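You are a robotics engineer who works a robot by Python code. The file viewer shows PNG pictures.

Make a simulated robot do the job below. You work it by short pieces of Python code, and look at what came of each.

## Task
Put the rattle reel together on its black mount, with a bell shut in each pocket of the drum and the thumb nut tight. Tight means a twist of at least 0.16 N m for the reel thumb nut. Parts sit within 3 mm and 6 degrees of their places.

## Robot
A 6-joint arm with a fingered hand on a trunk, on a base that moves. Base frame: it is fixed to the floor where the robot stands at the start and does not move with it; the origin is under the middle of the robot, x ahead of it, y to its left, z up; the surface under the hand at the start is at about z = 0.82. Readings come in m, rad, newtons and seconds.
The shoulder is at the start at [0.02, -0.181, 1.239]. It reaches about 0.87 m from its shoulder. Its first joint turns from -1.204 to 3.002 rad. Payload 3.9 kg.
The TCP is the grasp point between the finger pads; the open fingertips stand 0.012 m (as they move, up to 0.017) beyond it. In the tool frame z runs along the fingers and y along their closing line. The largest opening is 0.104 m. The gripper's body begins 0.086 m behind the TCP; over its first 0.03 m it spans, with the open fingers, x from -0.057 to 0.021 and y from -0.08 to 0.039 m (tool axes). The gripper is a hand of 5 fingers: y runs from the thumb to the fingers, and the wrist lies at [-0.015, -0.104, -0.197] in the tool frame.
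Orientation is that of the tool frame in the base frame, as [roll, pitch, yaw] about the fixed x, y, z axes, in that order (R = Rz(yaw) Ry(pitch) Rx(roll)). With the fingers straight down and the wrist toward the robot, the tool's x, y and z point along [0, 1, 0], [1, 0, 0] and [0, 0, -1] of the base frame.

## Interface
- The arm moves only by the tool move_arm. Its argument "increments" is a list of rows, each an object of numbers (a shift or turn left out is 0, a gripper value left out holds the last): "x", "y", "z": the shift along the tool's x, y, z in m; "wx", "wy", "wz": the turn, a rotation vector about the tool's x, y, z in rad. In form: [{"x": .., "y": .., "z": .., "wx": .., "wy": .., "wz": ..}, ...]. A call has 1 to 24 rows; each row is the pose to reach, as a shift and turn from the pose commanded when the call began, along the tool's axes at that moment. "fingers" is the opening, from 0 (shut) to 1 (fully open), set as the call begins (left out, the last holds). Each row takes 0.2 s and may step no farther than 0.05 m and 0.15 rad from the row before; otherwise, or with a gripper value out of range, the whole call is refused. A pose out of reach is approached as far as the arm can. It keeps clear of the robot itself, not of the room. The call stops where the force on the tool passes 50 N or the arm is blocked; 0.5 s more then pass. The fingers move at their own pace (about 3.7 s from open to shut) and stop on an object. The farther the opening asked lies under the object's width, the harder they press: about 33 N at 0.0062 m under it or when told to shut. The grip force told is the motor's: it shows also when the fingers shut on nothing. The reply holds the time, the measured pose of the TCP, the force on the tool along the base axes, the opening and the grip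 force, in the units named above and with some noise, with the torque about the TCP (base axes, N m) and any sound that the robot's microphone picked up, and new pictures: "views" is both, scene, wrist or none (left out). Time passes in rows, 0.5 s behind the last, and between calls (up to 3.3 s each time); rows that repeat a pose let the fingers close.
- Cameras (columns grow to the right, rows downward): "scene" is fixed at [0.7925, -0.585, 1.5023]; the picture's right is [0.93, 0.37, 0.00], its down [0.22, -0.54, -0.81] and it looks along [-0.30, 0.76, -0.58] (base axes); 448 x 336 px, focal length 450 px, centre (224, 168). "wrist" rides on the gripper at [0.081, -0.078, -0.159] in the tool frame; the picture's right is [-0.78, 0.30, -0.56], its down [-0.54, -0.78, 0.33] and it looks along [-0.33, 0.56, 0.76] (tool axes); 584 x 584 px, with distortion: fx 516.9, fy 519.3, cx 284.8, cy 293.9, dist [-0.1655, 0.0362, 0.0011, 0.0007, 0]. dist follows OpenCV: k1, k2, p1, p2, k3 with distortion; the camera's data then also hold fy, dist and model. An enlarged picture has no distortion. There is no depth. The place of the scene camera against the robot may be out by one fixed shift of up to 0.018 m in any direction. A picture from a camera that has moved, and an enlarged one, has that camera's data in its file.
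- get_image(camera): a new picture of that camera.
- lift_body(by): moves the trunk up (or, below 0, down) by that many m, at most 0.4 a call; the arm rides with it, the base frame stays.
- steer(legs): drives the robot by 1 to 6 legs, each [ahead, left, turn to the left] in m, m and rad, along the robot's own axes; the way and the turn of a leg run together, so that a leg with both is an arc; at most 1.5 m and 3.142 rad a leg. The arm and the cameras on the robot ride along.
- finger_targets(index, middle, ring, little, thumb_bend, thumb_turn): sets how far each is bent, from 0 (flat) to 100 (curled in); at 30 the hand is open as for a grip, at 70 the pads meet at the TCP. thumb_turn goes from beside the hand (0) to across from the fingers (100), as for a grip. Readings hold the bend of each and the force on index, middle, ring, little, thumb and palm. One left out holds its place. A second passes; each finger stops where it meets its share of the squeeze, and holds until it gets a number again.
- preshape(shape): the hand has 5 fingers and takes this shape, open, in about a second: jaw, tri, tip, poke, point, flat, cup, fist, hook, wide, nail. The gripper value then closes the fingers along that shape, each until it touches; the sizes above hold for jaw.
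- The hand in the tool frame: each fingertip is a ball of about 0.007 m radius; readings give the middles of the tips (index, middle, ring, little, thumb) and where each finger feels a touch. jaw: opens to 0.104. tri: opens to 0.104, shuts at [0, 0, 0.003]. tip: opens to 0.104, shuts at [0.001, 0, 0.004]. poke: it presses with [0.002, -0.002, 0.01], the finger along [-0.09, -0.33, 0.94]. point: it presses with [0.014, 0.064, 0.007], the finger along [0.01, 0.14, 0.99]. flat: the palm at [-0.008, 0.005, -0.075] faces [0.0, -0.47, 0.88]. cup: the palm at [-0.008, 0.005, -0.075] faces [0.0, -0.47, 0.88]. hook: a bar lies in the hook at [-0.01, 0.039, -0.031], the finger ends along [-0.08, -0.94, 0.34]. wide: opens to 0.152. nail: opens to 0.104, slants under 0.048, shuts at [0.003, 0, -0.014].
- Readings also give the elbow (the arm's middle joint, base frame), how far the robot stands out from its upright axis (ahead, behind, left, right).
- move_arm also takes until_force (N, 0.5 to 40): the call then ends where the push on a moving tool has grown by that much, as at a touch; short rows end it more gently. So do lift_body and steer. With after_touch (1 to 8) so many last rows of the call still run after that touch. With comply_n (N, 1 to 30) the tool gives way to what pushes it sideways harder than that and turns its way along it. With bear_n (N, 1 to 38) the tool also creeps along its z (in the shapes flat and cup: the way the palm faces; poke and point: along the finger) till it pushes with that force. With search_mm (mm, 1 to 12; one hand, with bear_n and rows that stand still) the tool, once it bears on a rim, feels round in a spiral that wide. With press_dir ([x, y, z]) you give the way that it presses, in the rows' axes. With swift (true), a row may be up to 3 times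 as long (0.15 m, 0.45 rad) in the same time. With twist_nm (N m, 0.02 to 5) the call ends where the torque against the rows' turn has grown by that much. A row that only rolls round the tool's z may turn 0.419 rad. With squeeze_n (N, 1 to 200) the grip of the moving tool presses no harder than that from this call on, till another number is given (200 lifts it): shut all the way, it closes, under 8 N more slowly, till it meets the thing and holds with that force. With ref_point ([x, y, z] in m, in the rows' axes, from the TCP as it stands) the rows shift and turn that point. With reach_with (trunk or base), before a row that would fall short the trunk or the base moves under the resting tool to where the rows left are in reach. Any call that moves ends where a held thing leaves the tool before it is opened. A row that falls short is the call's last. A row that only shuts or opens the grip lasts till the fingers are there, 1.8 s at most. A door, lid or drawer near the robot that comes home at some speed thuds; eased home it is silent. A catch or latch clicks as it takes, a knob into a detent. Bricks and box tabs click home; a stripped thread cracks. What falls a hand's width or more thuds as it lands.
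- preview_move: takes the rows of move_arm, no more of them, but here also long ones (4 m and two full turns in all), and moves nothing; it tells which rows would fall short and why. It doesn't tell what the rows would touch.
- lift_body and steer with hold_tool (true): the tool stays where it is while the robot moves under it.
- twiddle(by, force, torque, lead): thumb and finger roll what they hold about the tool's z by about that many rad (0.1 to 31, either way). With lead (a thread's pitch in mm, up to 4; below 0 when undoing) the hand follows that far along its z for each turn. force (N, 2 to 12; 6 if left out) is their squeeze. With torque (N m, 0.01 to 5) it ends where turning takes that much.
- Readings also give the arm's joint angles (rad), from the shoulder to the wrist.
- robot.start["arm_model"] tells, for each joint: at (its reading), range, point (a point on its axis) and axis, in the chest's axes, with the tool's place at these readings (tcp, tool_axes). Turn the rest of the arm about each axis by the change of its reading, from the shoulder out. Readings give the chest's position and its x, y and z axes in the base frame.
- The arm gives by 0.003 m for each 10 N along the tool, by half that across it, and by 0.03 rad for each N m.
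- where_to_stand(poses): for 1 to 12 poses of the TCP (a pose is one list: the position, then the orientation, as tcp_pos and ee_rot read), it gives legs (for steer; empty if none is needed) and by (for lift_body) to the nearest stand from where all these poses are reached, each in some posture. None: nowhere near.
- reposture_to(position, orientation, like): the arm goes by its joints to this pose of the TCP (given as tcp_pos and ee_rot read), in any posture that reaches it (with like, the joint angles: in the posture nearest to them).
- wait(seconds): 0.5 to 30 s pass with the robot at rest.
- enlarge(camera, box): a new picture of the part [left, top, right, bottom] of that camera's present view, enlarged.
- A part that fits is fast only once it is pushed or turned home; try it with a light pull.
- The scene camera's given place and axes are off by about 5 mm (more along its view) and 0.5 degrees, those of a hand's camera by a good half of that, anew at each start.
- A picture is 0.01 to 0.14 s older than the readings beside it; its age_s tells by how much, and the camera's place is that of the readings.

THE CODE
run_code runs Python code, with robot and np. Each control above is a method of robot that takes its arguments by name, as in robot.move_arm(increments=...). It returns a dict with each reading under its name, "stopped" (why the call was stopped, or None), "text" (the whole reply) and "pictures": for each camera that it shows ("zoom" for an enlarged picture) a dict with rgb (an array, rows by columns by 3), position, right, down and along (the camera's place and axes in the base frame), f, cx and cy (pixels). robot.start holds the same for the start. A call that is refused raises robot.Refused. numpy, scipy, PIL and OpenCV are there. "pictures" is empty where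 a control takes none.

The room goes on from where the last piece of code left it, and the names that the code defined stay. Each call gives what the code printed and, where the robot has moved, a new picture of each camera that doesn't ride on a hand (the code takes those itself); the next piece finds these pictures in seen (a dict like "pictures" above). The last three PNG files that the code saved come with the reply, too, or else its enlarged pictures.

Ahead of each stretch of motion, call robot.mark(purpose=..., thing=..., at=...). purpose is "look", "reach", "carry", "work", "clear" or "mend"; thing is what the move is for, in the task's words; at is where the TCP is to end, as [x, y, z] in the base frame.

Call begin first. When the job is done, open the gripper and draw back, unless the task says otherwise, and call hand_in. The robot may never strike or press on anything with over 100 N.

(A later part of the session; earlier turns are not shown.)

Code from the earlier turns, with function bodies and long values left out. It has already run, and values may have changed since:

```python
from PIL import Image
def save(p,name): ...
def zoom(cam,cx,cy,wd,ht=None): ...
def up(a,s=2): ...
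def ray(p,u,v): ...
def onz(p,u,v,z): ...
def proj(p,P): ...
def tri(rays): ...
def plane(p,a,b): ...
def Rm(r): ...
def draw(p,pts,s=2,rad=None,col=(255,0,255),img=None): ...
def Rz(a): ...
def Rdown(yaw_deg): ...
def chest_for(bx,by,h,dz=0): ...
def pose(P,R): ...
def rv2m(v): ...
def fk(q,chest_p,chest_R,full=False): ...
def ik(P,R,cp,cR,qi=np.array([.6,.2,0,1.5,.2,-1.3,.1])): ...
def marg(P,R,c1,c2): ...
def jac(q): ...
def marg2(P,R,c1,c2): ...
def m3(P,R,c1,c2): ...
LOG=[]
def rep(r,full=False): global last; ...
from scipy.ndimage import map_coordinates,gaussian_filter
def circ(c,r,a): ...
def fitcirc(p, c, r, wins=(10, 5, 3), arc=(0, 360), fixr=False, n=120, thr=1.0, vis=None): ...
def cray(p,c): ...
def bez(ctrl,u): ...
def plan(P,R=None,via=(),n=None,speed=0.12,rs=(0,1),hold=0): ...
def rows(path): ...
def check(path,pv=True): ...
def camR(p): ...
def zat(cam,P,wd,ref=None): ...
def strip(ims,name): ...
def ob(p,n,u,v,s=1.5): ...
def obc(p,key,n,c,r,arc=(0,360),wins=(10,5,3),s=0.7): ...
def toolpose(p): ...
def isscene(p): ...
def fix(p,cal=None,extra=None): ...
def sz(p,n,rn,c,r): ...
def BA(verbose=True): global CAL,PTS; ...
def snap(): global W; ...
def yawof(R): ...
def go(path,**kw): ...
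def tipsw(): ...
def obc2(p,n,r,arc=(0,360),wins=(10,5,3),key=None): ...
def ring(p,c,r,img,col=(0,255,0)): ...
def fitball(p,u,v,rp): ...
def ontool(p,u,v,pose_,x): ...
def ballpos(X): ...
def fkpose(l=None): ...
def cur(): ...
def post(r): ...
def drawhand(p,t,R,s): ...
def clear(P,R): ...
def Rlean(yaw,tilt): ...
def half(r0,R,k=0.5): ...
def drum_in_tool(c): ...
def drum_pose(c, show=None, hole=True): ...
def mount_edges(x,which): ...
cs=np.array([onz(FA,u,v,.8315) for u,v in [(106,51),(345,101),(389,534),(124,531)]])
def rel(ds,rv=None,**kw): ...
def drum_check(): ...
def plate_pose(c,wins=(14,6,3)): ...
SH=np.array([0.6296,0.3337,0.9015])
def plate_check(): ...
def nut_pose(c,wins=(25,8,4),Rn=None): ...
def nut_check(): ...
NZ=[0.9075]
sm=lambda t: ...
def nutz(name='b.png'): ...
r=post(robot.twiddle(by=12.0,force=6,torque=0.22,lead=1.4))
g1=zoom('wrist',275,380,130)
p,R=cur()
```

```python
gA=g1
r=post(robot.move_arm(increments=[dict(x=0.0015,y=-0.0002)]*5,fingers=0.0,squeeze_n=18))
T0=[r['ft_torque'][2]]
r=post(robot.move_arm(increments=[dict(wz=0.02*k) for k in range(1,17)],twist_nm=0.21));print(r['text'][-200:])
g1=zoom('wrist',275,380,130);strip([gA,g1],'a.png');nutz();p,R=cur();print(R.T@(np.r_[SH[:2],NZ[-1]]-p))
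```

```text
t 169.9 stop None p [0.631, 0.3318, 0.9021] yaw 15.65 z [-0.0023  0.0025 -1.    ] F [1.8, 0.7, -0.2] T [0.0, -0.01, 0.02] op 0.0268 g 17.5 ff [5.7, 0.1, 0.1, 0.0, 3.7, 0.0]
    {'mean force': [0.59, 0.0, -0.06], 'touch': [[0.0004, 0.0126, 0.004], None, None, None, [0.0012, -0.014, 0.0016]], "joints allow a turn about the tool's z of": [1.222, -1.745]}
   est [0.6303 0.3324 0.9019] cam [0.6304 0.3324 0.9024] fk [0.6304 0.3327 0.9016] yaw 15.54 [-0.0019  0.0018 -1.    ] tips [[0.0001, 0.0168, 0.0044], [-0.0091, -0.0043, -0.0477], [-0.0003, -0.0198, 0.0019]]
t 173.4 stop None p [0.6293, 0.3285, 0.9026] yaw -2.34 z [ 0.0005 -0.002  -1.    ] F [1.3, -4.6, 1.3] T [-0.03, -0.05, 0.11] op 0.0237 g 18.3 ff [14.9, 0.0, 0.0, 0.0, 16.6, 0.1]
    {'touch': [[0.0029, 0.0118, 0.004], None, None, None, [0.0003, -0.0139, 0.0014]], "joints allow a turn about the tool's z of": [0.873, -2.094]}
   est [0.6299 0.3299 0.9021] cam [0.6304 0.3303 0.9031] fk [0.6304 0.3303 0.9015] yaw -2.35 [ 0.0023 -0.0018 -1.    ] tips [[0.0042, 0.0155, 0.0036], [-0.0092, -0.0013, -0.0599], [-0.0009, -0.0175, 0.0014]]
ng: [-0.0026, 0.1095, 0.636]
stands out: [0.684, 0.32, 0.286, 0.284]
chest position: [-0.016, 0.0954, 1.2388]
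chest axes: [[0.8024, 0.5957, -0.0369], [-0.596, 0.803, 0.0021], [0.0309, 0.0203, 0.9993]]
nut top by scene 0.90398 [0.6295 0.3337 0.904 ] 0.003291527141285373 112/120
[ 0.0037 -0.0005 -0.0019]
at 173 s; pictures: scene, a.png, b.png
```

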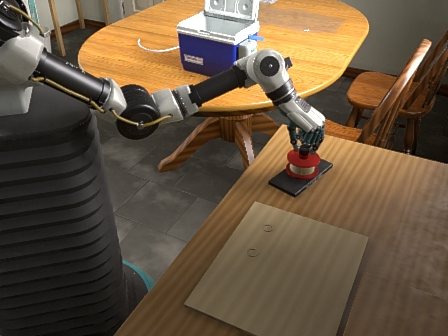

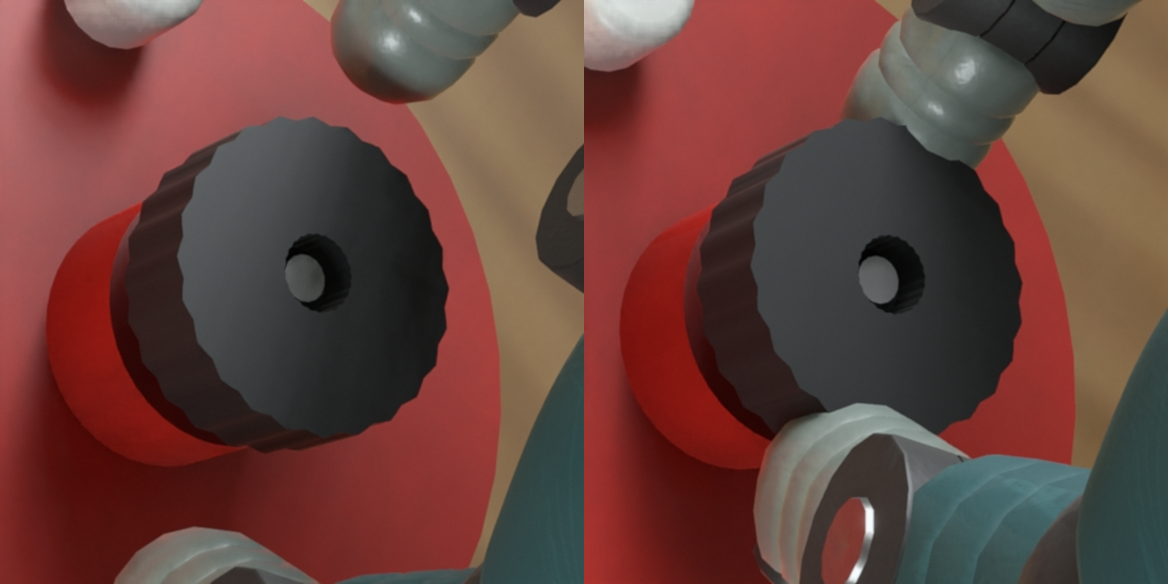

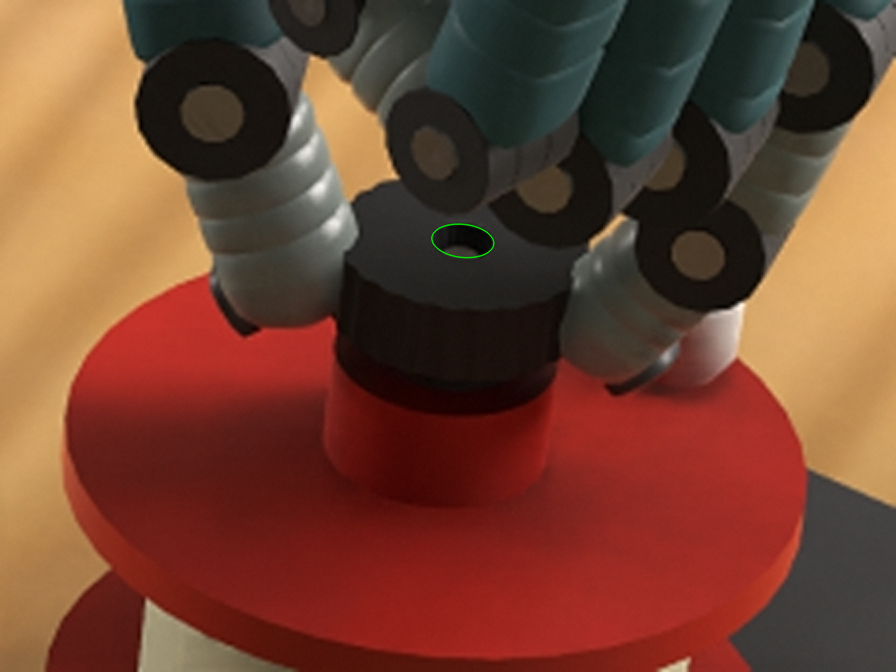

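```python
def knurl_phase():
    c=np.r_[SH[:2],NZ[-1]];q=zat('wrist',c,110,fix(snap()));F=fix(q)
    c1_,r1_,_=fitcirc(F,c,.0033,arc=(60,300),wins=(25,8,4),thr=.3)
    g=gaussian_filter(np.asarray(q['rgb']).astype(float)[...,0],1);a0=np.arctan2(*(F['position']-c)[[1,0]]);out=[]
    a=a0+np.radians(np.arange(120,215,1.0));rs=np.arange(.0118,.0148,.00003)
    for ai in a:
        P=np.stack([c1_[0]+rs*np.cos(ai),c1_[1]+rs*np.sin(ai),np.full_like(rs,c[2])],-1);v=map_coordinates(g,(proj(F,P)-.5).T[::-1],order=1)
        out.append(rs[gaussian_filter(np.gradient(v),2).argmax()])
    out=np.array(out);out-=gaussian_filter(out,10);out=np.clip(out,-4e-4,4e-4);z=(out*np.exp(24j*a)).mean()
    print('knurl phase deg %.1f of 15, amp %.2f mm'%(np.degrees(np.angle(z))/24,abs(z)*2e3))
knurl_phase()
r=post(robot.move_arm(increments=[dict(wz=0.04*k,x=min(0.0007*k,0.002)) for k in range(1,11)],twist_nm=0.10,squeeze_n=25));print(r['text'][-200:])
g1=zoom('wrist',275,380,130);strip([g1,W],'a.png');nutz();p,R=cur();print(R.T@(np.r_[SH[:2],NZ[-1]]-p));knurl_phase()
```

```text
knurl phase deg -1.1 of 15, amp 0.07 mm
t 175.0 stop stopped in row 5: the torque grew by the amount asked; the commanded pose is now the measured one p [0.631, 0.3323, 0.9016] yaw -10.13 z [ 0.0012 -0.0022 -1.    ] F [0.9, -2.2, -0.4] T [-0.04, -0.02, 0.23] op 0.0214 g 24.9 ff [23.4, 0.0, 0.0, 0.0, 22.9, 0.0]
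    {'touch': [[0.0011, 0.0127, 0.0028], None, None, None, [0.002, -0.0133, 0.002]], "joints allow a turn about the tool's z of": [0.698, -2.094], 'stopped in row 5': 'the torque grew by the amount asked; the commanded pose is now the measured one'}
   est [0.6305 0.3331 0.9013] cam [0.6308 0.3338 0.9026] fk [0.6307 0.3328 0.9006] yaw -10.14 [ 0.002  -0.0005 -1.    ] tips [[0.0014, 0.0159, 0.0032], [-0.0092, -0.0013, -0.0599], [0.0019, -0.0171, 0.002]]
, 1.2388]
chest axes: [[0.8023, 0.5957, -0.0374], [-0.5961, 0.8029, 0.0019], [0.0311, 0.0208, 0.9993]]
stopped in row 5: the torque grew by the amount asked; the commanded pose is now the measured one
nut top by scene 0.90397 [0.6295 0.3337 0.904 ] 0.0032949788322685983 112/120
[ 0.0005 -0.001  -0.0027]
knurl phase deg -3.7 of 15, amp 0.15 mm
at 175 s; pictures: scene, a.png, b.png
```

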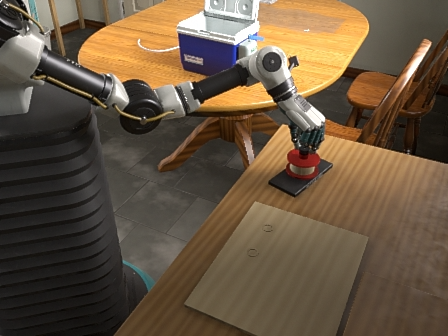

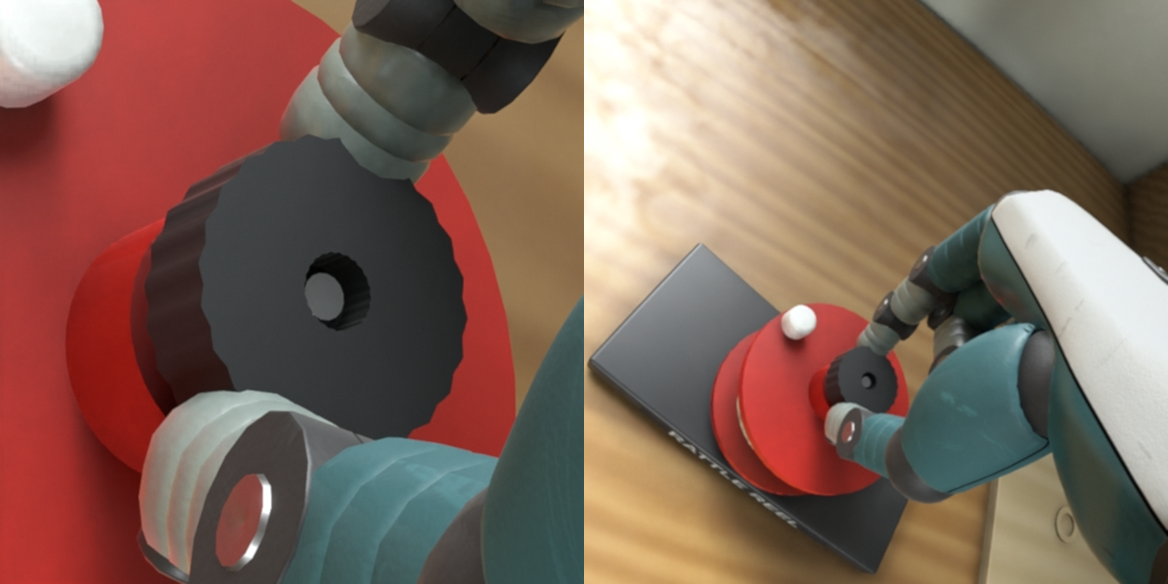

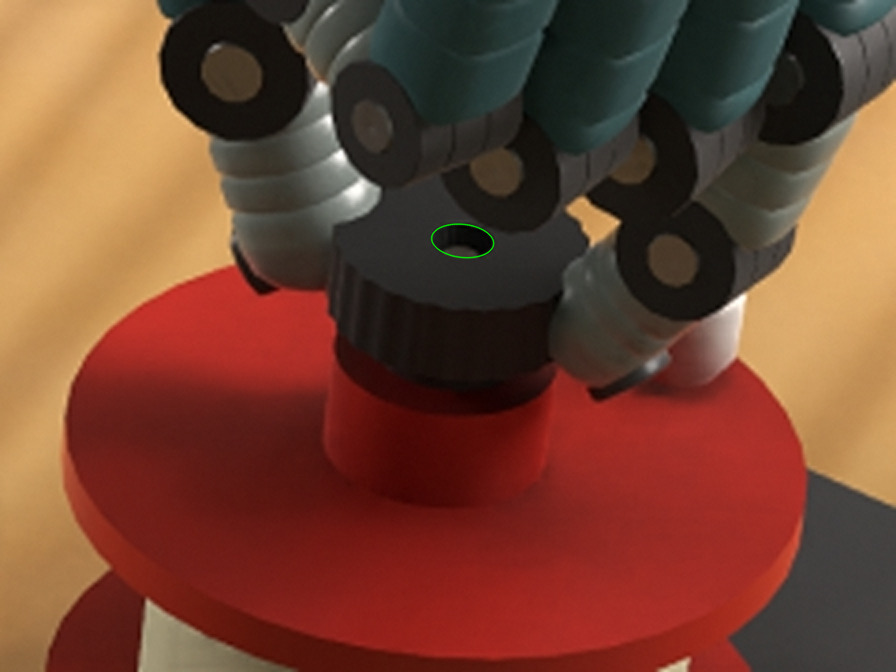

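```python
p0,r0=cur();Pg=np.array([0.60,0.27,0.99])
robot.mark(purpose='clear',thing='reel thumb nut',at=list(map(float,Pg)))
path=[(p0,r0)]*2+plan(Pg,r0,via=[p0+[0,0,0.075]],n=8)
r=go(path,fingers=0.6)
Fz=zat('scene',[SH[0],SH[1],0.86],80);vis=up(Fz['rgb']).copy()
print('disc',fitcirc(fix(Fz),[SH[0],SH[1],0.872],.04,arc=(-80,80),wins=(2,2)),'flange',fitcirc(fix(Fz),[SH[0],SH[1],0.838],.04,arc=(-80,80),wins=(2,2)))
draw(fix(Fz),cs,2,0.0008,img=vis);Image.fromarray(vis).save('a.png');nutz()
strip([zat('wrist',[SH[0],SH[1],0.87],200,fix(snap())),W],'c.png')
print([ (l['clock'],k,l[k]) for l in LOG for k in l if 'sound' in k.lower() or 'heard' in k.lower()])
```

```text
t 178.4 stop None p [0.5988, 0.2687, 0.9914] yaw -10.47 z [ 0.0024 -0.0015 -1.    ] F [0.0, 0.3, -0.7] T [-0.02, 0.0, -0.01] op 0.0615 g 0.1 ff [0.1, 0.0, 0.1, 0.0, 0.0, 0.0]
    {"joints allow a turn about the tool's z of": [0.873, -2.094]}
   est [0.5985 0.2703 0.9901] cam [0.5986 0.2709 0.9903] fk [0.5988 0.2706 0.9896] yaw -10.47 [ 0.0033  0.0003 -1.    ] tips [[0.0002, 0.0381, 0.0044], [-0.0089, -0.0032, -0.0478], [-0.0002, -0.0389, 0.0036]]
disc (array([0.6292, 0.3342, 0.872 ]), np.float64(0.04014511986339789), '52/53') flange (array([0.6296, 0.334 , 0.838 ]), np.float64(0.04019445684309528), '53/53')
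nut top by scene 0.90400 [0.6295 0.3337 0.904 ] 0.0032825640971022346 105/120
[]
at 178 s; pictures: scene, a.png, b.png, c.png
```

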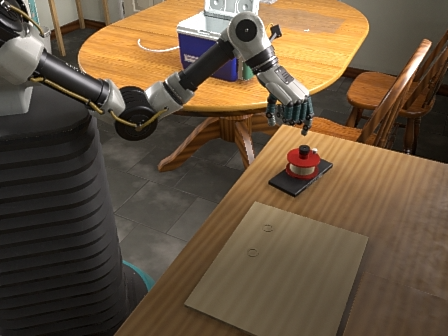

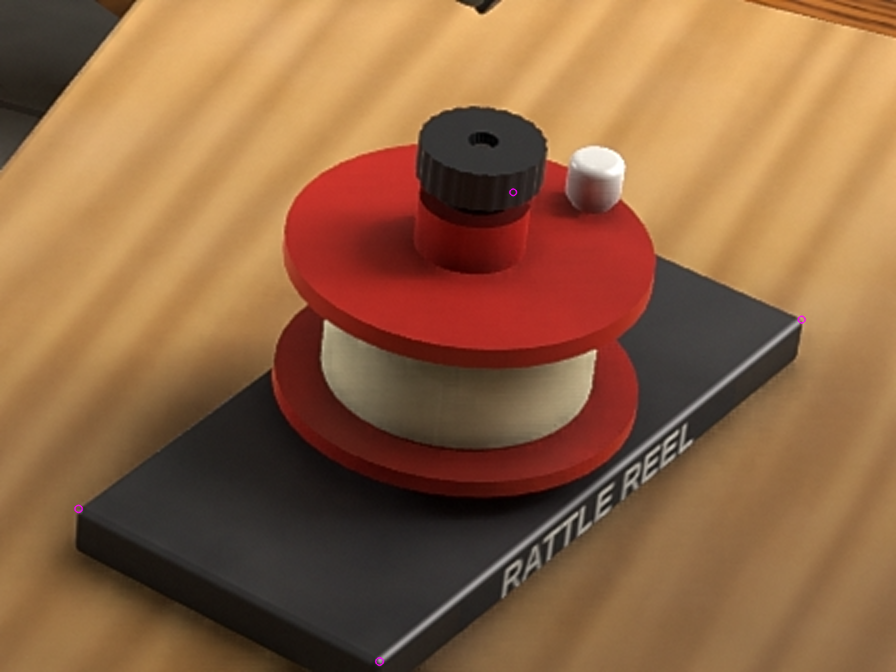

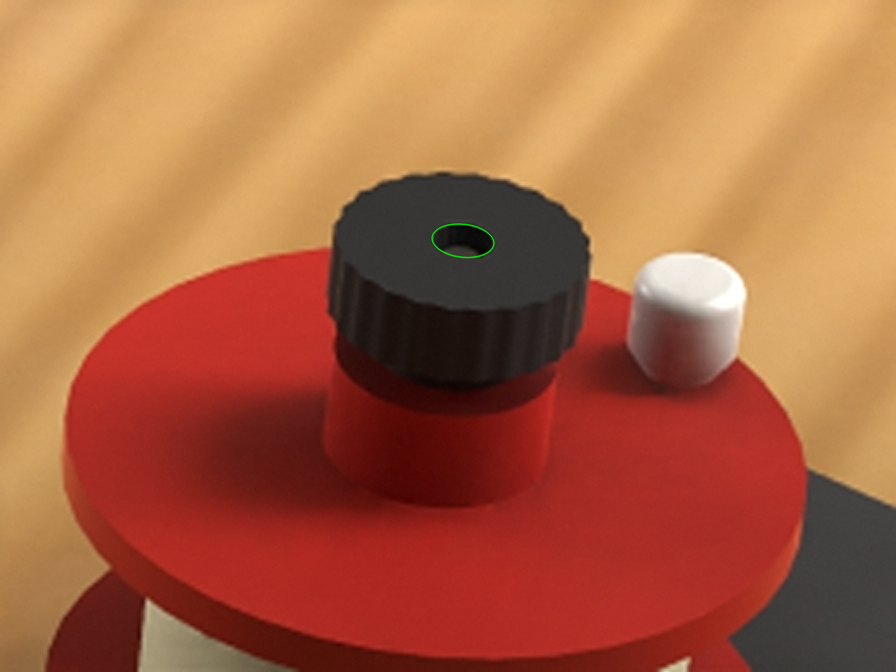

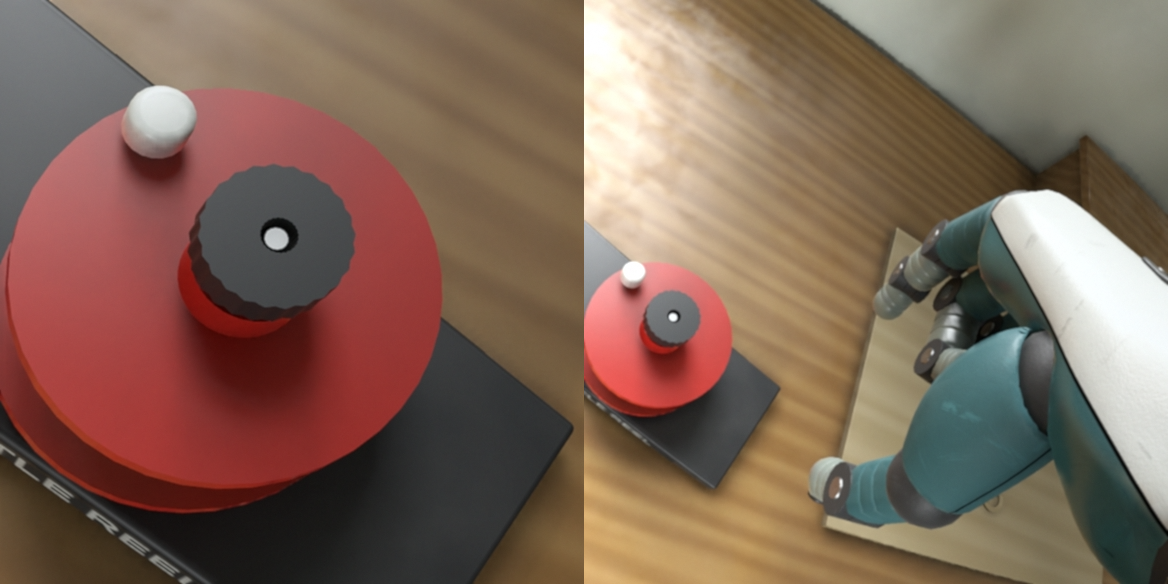

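Request:
hand_in()

```text
Handed in.
```

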